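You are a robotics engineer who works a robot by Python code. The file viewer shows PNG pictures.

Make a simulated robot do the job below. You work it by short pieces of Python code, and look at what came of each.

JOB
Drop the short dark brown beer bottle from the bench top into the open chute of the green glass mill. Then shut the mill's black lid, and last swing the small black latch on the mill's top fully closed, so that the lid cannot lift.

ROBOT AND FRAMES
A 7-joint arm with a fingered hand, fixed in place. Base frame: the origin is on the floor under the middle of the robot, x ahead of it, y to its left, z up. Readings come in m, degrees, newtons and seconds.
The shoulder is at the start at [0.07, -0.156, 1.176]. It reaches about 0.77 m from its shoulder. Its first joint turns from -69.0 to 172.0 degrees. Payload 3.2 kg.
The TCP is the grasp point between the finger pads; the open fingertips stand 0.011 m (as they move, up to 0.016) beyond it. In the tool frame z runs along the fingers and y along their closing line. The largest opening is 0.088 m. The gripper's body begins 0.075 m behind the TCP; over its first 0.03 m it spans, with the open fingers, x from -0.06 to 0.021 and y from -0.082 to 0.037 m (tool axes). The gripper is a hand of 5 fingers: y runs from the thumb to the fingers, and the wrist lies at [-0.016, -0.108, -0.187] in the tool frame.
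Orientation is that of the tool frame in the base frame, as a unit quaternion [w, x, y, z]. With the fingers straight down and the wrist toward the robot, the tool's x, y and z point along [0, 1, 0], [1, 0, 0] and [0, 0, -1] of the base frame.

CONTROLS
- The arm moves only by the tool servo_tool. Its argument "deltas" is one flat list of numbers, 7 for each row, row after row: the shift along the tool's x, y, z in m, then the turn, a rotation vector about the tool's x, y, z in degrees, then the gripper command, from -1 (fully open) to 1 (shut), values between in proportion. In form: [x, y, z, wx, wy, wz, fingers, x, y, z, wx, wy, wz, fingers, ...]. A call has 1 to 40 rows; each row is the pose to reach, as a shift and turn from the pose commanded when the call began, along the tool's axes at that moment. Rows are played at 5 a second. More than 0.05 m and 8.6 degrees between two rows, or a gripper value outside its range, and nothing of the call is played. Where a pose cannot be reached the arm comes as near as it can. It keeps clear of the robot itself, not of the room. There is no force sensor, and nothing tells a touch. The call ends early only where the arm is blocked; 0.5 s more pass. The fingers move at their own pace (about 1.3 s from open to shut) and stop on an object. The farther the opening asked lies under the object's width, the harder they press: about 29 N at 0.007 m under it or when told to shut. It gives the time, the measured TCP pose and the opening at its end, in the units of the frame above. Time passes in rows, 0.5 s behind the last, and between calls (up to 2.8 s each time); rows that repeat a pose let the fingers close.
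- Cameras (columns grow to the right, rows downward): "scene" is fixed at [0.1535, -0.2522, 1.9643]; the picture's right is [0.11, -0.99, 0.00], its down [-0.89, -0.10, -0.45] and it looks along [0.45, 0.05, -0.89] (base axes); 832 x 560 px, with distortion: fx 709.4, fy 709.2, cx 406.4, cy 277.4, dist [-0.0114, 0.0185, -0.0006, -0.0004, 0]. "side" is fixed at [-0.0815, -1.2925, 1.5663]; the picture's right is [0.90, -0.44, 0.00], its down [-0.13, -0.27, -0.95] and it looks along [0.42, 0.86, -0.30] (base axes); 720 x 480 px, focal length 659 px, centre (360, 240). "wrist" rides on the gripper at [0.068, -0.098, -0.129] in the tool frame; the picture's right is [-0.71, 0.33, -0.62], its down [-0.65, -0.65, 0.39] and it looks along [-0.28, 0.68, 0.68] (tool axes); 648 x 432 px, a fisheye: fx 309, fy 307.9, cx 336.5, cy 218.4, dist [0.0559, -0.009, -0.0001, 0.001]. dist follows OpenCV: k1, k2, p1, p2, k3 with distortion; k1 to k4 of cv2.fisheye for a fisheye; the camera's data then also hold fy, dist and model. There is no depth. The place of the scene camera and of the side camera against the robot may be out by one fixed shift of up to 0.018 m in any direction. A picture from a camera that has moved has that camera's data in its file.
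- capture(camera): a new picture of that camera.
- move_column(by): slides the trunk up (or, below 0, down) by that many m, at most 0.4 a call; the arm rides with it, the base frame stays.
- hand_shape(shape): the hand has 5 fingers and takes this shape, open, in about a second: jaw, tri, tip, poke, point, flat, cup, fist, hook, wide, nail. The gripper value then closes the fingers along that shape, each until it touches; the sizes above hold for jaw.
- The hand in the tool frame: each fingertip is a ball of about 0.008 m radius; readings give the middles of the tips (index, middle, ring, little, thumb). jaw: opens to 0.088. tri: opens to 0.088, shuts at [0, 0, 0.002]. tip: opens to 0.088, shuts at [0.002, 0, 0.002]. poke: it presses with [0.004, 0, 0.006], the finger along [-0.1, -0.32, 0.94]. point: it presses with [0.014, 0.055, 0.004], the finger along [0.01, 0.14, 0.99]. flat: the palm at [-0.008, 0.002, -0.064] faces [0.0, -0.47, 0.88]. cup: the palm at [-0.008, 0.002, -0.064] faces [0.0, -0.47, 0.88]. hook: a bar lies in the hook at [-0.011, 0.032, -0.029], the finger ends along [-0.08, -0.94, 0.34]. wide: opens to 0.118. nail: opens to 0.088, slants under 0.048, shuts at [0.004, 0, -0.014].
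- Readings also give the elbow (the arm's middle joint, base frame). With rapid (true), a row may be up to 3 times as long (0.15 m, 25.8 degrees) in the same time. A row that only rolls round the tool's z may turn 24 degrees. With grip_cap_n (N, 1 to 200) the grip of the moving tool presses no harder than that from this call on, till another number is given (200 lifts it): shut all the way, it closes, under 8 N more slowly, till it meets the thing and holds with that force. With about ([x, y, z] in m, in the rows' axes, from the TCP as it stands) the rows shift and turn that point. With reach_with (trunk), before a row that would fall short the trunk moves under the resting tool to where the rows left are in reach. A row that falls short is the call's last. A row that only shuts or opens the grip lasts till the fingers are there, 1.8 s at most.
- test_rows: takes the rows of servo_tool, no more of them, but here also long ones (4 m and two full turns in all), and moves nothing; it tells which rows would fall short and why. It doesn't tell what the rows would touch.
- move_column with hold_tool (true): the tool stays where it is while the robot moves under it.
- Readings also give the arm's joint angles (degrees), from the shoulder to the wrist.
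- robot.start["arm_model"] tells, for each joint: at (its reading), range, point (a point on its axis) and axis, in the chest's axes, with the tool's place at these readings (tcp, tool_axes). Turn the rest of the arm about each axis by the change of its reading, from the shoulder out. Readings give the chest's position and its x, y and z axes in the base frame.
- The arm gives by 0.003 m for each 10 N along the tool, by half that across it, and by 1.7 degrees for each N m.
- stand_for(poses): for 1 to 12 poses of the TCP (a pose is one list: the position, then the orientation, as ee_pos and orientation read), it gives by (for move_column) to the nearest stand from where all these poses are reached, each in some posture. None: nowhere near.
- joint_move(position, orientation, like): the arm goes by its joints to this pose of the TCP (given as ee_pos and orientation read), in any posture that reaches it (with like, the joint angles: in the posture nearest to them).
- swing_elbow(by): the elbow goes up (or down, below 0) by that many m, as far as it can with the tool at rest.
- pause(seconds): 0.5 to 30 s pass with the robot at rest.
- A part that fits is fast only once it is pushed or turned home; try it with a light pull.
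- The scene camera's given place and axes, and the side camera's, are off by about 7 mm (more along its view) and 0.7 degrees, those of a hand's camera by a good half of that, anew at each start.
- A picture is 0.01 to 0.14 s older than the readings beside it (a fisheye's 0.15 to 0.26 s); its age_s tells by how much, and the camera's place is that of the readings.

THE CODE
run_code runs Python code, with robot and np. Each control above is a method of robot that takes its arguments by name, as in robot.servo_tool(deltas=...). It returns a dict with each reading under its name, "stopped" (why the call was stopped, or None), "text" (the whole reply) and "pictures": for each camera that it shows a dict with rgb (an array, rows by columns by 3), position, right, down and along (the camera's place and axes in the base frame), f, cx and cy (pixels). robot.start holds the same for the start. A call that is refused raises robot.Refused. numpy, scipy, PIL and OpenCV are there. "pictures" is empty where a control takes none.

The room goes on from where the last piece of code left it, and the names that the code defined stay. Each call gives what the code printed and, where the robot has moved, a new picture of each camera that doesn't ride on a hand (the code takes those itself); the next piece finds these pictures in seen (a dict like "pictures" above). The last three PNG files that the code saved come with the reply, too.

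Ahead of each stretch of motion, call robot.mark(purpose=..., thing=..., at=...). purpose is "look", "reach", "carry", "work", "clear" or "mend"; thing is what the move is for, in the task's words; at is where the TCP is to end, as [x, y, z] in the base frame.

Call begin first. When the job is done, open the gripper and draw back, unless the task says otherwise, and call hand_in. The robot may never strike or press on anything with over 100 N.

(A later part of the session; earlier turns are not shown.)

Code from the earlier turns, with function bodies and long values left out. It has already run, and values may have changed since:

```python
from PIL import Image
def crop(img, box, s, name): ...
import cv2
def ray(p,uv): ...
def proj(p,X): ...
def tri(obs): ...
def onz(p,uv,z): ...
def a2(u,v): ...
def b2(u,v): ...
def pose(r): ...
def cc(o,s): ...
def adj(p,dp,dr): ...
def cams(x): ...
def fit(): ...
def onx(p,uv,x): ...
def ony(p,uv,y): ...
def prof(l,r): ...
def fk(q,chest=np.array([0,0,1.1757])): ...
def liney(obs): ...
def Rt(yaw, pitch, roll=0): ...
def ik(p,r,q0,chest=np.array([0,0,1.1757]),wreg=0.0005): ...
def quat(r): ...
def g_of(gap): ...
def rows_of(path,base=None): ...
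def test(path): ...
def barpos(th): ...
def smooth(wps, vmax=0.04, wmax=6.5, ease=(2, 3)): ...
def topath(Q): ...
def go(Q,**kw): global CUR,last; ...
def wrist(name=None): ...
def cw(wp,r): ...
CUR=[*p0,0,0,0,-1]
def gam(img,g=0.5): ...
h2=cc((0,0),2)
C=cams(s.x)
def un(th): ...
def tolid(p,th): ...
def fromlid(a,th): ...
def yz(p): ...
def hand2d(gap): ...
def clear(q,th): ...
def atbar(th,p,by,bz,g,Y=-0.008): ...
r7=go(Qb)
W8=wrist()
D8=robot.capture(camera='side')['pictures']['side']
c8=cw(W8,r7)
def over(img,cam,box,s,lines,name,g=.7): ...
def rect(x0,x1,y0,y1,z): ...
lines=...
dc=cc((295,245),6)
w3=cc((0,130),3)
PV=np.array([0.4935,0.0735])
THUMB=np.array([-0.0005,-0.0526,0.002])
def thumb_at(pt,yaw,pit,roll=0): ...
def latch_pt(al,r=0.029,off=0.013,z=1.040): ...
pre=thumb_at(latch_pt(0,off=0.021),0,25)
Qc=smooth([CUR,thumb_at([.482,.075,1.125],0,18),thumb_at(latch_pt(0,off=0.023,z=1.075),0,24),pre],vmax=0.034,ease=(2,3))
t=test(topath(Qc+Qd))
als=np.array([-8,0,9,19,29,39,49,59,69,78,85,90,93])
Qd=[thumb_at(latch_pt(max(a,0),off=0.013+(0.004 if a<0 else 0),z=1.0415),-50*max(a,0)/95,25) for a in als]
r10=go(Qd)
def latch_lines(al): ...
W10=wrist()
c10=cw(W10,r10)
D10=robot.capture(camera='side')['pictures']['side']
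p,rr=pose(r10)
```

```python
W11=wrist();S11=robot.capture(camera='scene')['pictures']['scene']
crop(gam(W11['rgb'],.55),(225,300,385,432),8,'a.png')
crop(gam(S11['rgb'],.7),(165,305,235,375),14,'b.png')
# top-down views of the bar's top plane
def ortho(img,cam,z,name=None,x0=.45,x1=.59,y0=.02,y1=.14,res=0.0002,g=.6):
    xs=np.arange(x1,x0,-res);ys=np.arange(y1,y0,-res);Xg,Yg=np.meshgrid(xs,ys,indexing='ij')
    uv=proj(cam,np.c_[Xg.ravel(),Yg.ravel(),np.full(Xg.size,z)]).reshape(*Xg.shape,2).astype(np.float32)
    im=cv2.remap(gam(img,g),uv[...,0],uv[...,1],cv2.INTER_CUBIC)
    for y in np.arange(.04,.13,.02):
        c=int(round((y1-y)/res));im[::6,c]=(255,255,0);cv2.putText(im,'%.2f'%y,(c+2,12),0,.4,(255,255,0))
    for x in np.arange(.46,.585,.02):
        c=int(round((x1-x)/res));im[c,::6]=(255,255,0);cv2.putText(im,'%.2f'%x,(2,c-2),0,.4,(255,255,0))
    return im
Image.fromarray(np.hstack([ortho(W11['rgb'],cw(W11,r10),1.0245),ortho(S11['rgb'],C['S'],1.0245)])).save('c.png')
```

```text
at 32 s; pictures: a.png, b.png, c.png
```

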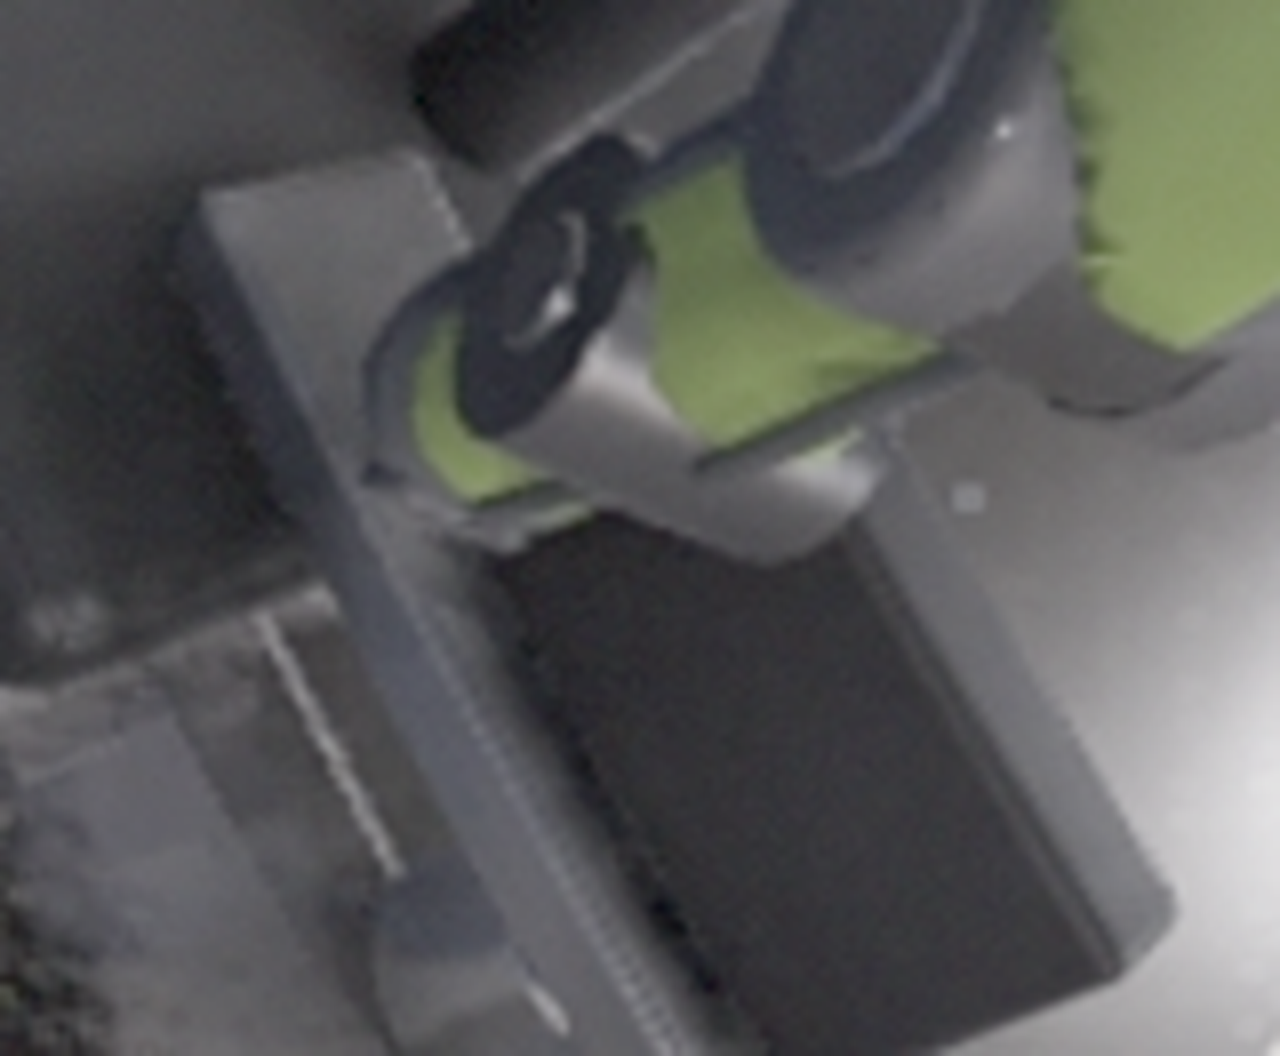

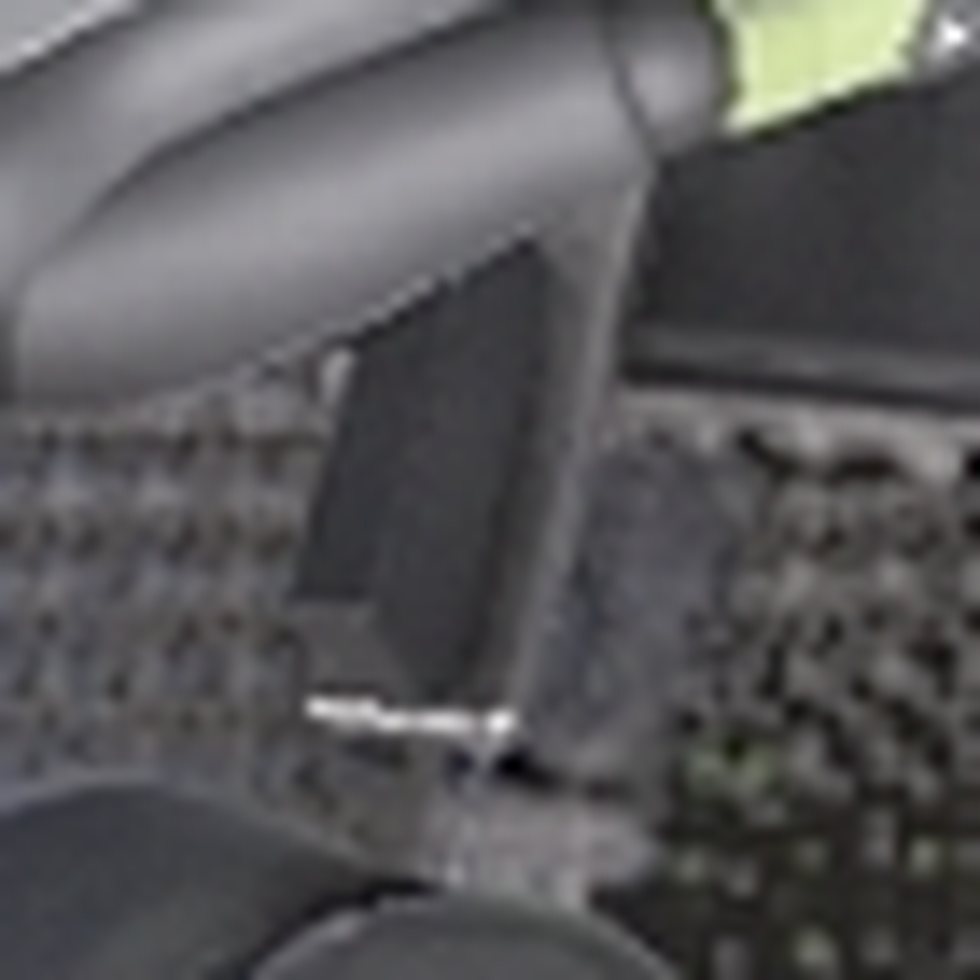

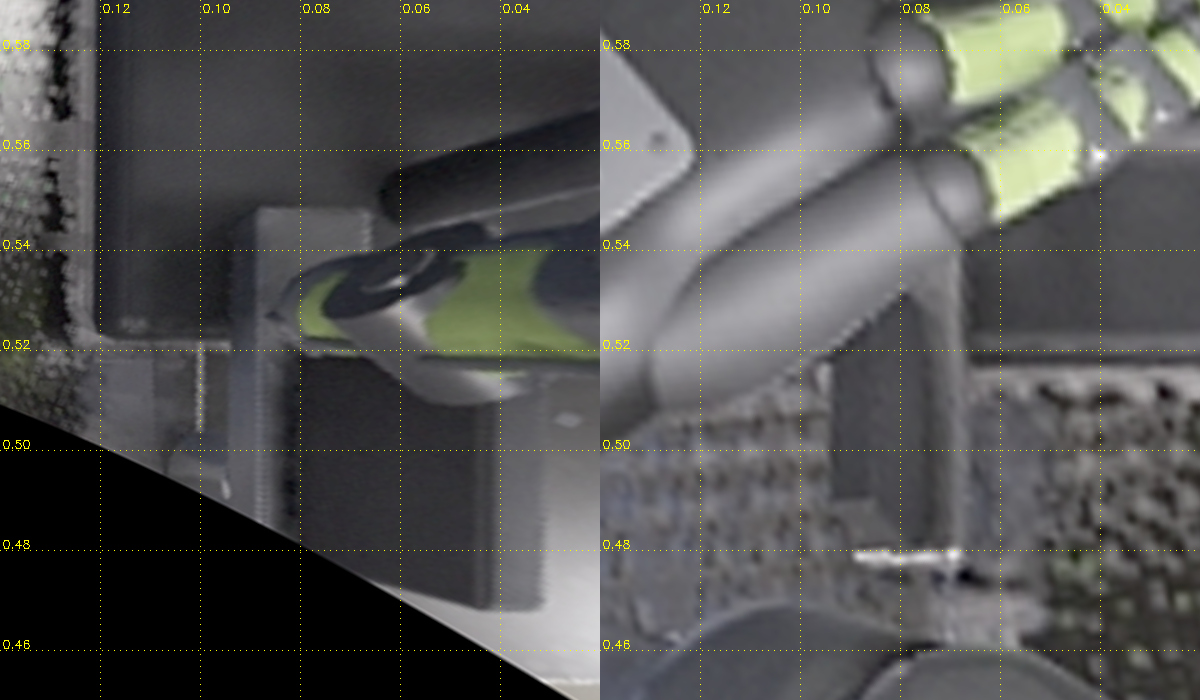

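```python
y0=CUR[3]
Qe=smooth([CUR,thumb_at([.521,.101,1.052],y0,25),thumb_at([.505,.103,1.095],-40,24),thumb_at([.43,.04,1.19],-12,18)],vmax=0.034,ease=(3,2))
for q in Qe: print(q[:5],q[:3]+Rt(*q[3:6]).apply(THUMB))
t=test(topath(Qe))
if 'every row is in reach' in t['text']:
    robot.mark(purpose='clear',thing="small black latch on the mill's top",at=[float(v) for v in Qe[-1][:3]])
    r12=go(Qe)
    W12=wrist();Image.fromarray(gam(W12['rgb'],.7)).resize((1296,864),Image.LANCZOS).save('a.png')
    S12=robot.capture(camera='scene')['pictures']['scene'];D12=robot.capture(camera='side')['pictures']['side']
    Image.fromarray(np.hstack([ortho(W12['rgb'],cw(W12,r12),1.0245),ortho(S12['rgb'],C['S'],1.0245)])).save('c.png')
    over(D12['rgb'],C['D'],(270,235,500,380),5,[],'b.png')
```

```text
[  0.5537   0.0567   1.0686 -48.9474  25.    ] [0.5226 0.0917 1.0446]
[  0.5516   0.0669   1.0783 -48.8621  24.9916] [0.5205 0.1019 1.0543]
[  0.5473   0.0714   1.0982 -45.2059  24.6147] [0.5138 0.1044 1.0744]
[  0.5409   0.073    1.1198 -39.5956  23.9431] [0.5042 0.1027 1.0966]
[  0.5317   0.0713   1.1413 -34.0124  23.0736] [0.492  0.0975 1.1189]
[  0.5209   0.0665   1.1615 -28.4559  22.0475] [0.4785 0.0889 1.1399]
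[  0.5084   0.0582   1.1797 -22.9312  20.8617] [0.4636 0.0766 1.1591]
[  0.4943   0.0462   1.1954 -17.444   19.5134] [0.4475 0.0604 1.176 ]
[  0.4839   0.036    1.2043 -13.8095  18.5229] [0.436  0.0473 1.1857]
[  0.4784   0.0302   1.2082 -12.      18.    ] [0.43 0.04 1.19]
every row is in reach
fingertips at the last pose, as now bent (base frame): [[0.527, 0.03, 1.226], [0.526, 0.011, 1.221], [0.519, -0.006, 1.225], [0.506, -0.021, 1.242], [0.431, 0.043, 1.19]]
t: 34.5
ee_pos: [0.479, 0.0296, 1.2083]
orientation: [0.123, 0.767, 0.622, 0.099]
finger_gap: 0.0867
shape: jaw
fingertips: [[0.009, 0.0497, -0.0018], [-0.0105, 0.0512, 0.0034], [-0.0278, 0.0498, -0.0008], [-0.0454, 0.0458, -0.0198], [-0.0002, -0.0527, 0.0016]]
joint angles: [133.5, 27.4, 82.5, 109.4, 75.3, 91.3, -89.5]
elbow: [0.2449, -0.2469, 1.3337]
joints allow a turn about the tool's z of: [90.0, -60.0]
trunk travel left (down, up): [-0.801, 0.039]
chest position: [0.0012, -0.0006, 1.1749]
chest axes: [[1.0, 0.0, -0.0006], [0.0, 1.0, 0.0006], [0.0006, -0.0006, 1.0]]
rows 10 err [ 0.0006 -0.0006  0.0001] [-0.0991 -0.1508  0.0704]
at 35 s; pictures: scene, side, a.png, c.png, b.png
```

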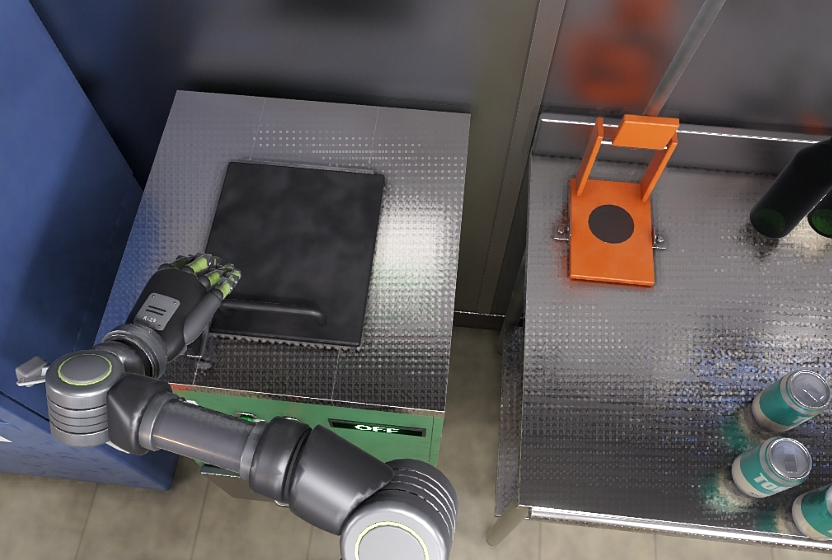

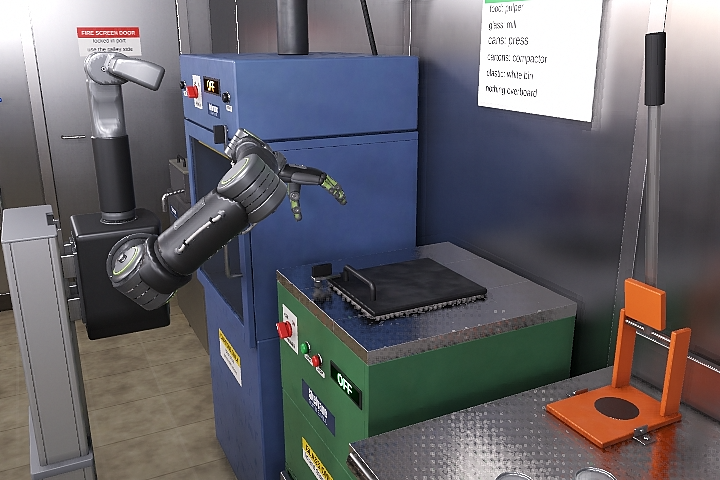

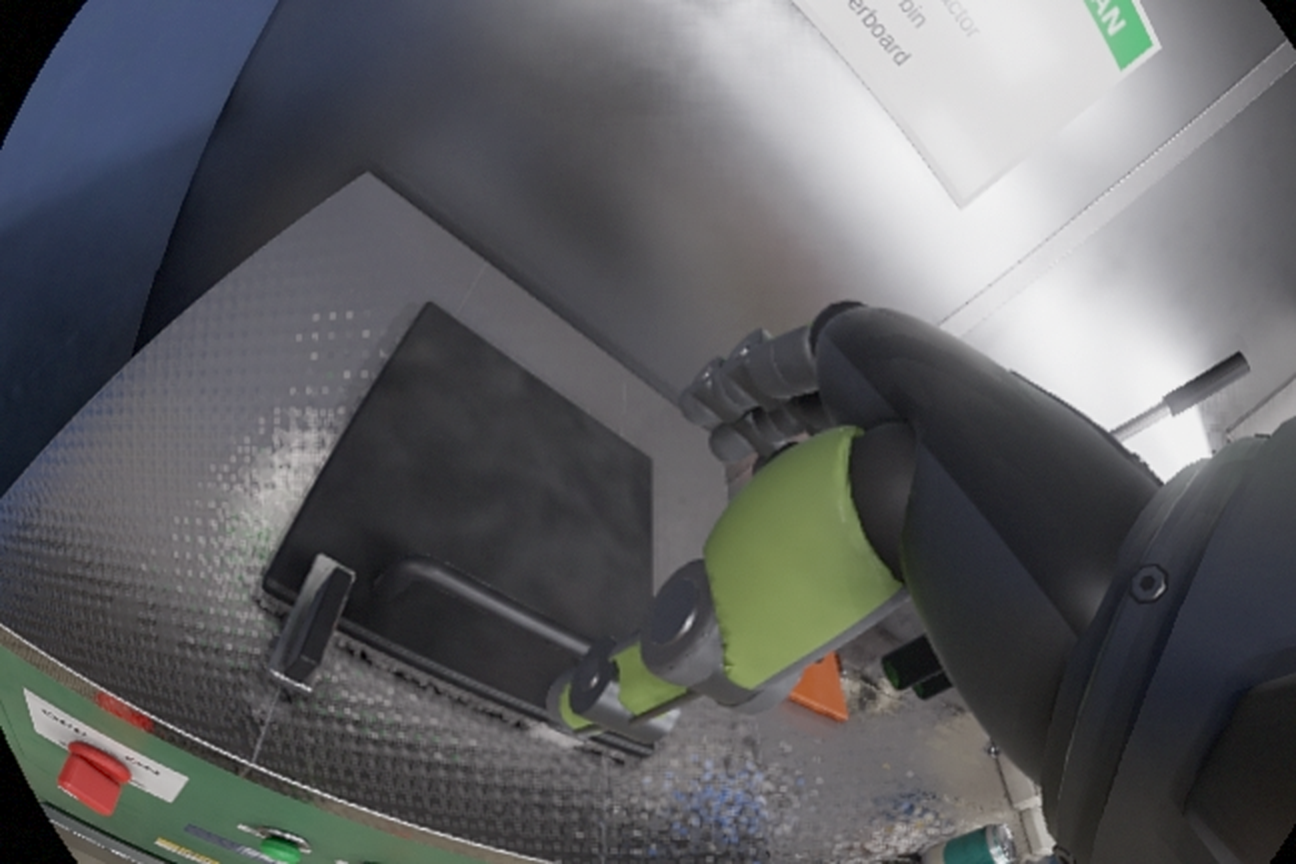

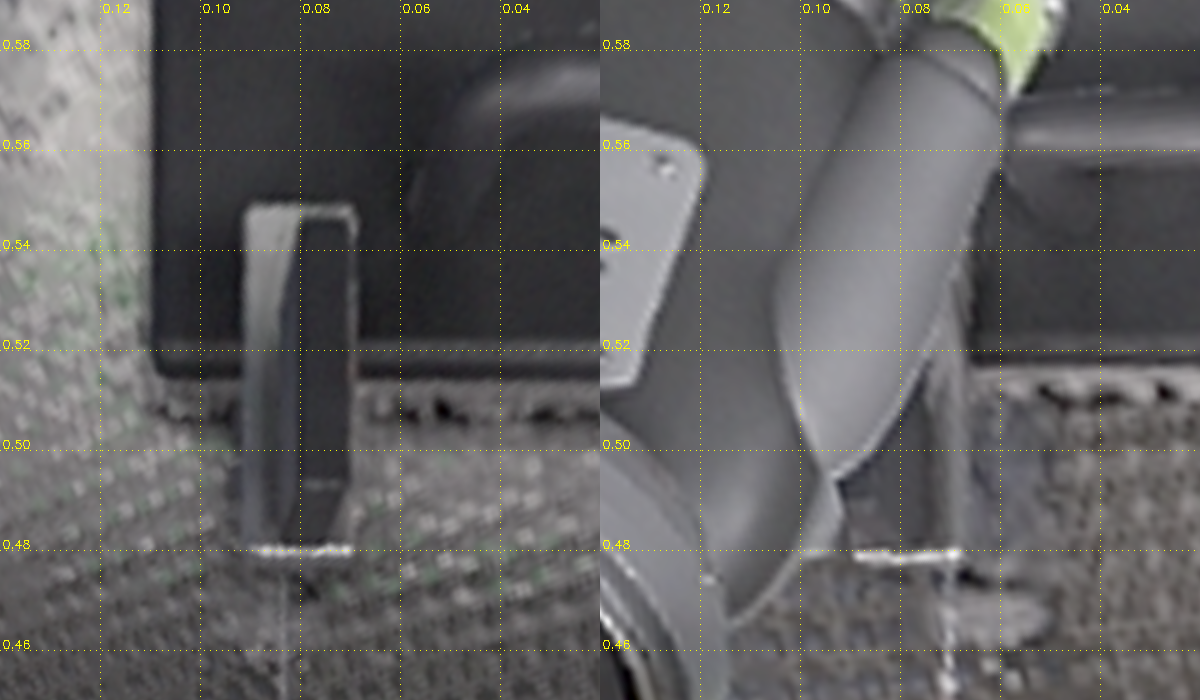

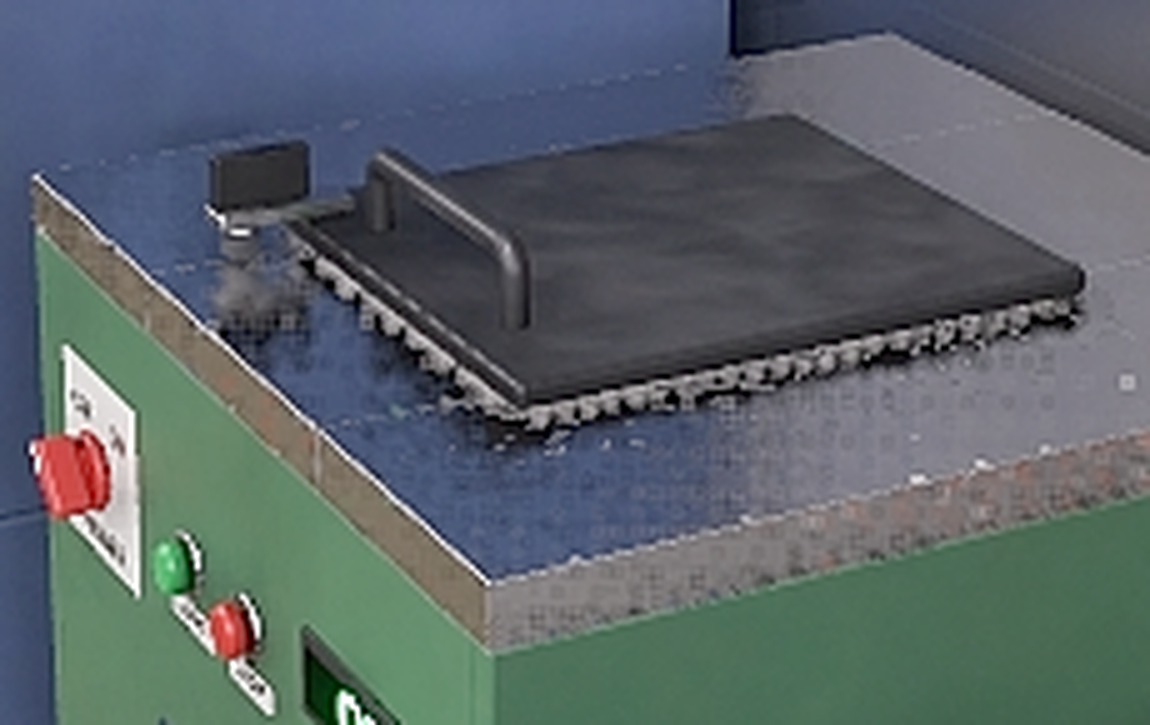

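Request:
hand_in()

```text
Handed in.
```

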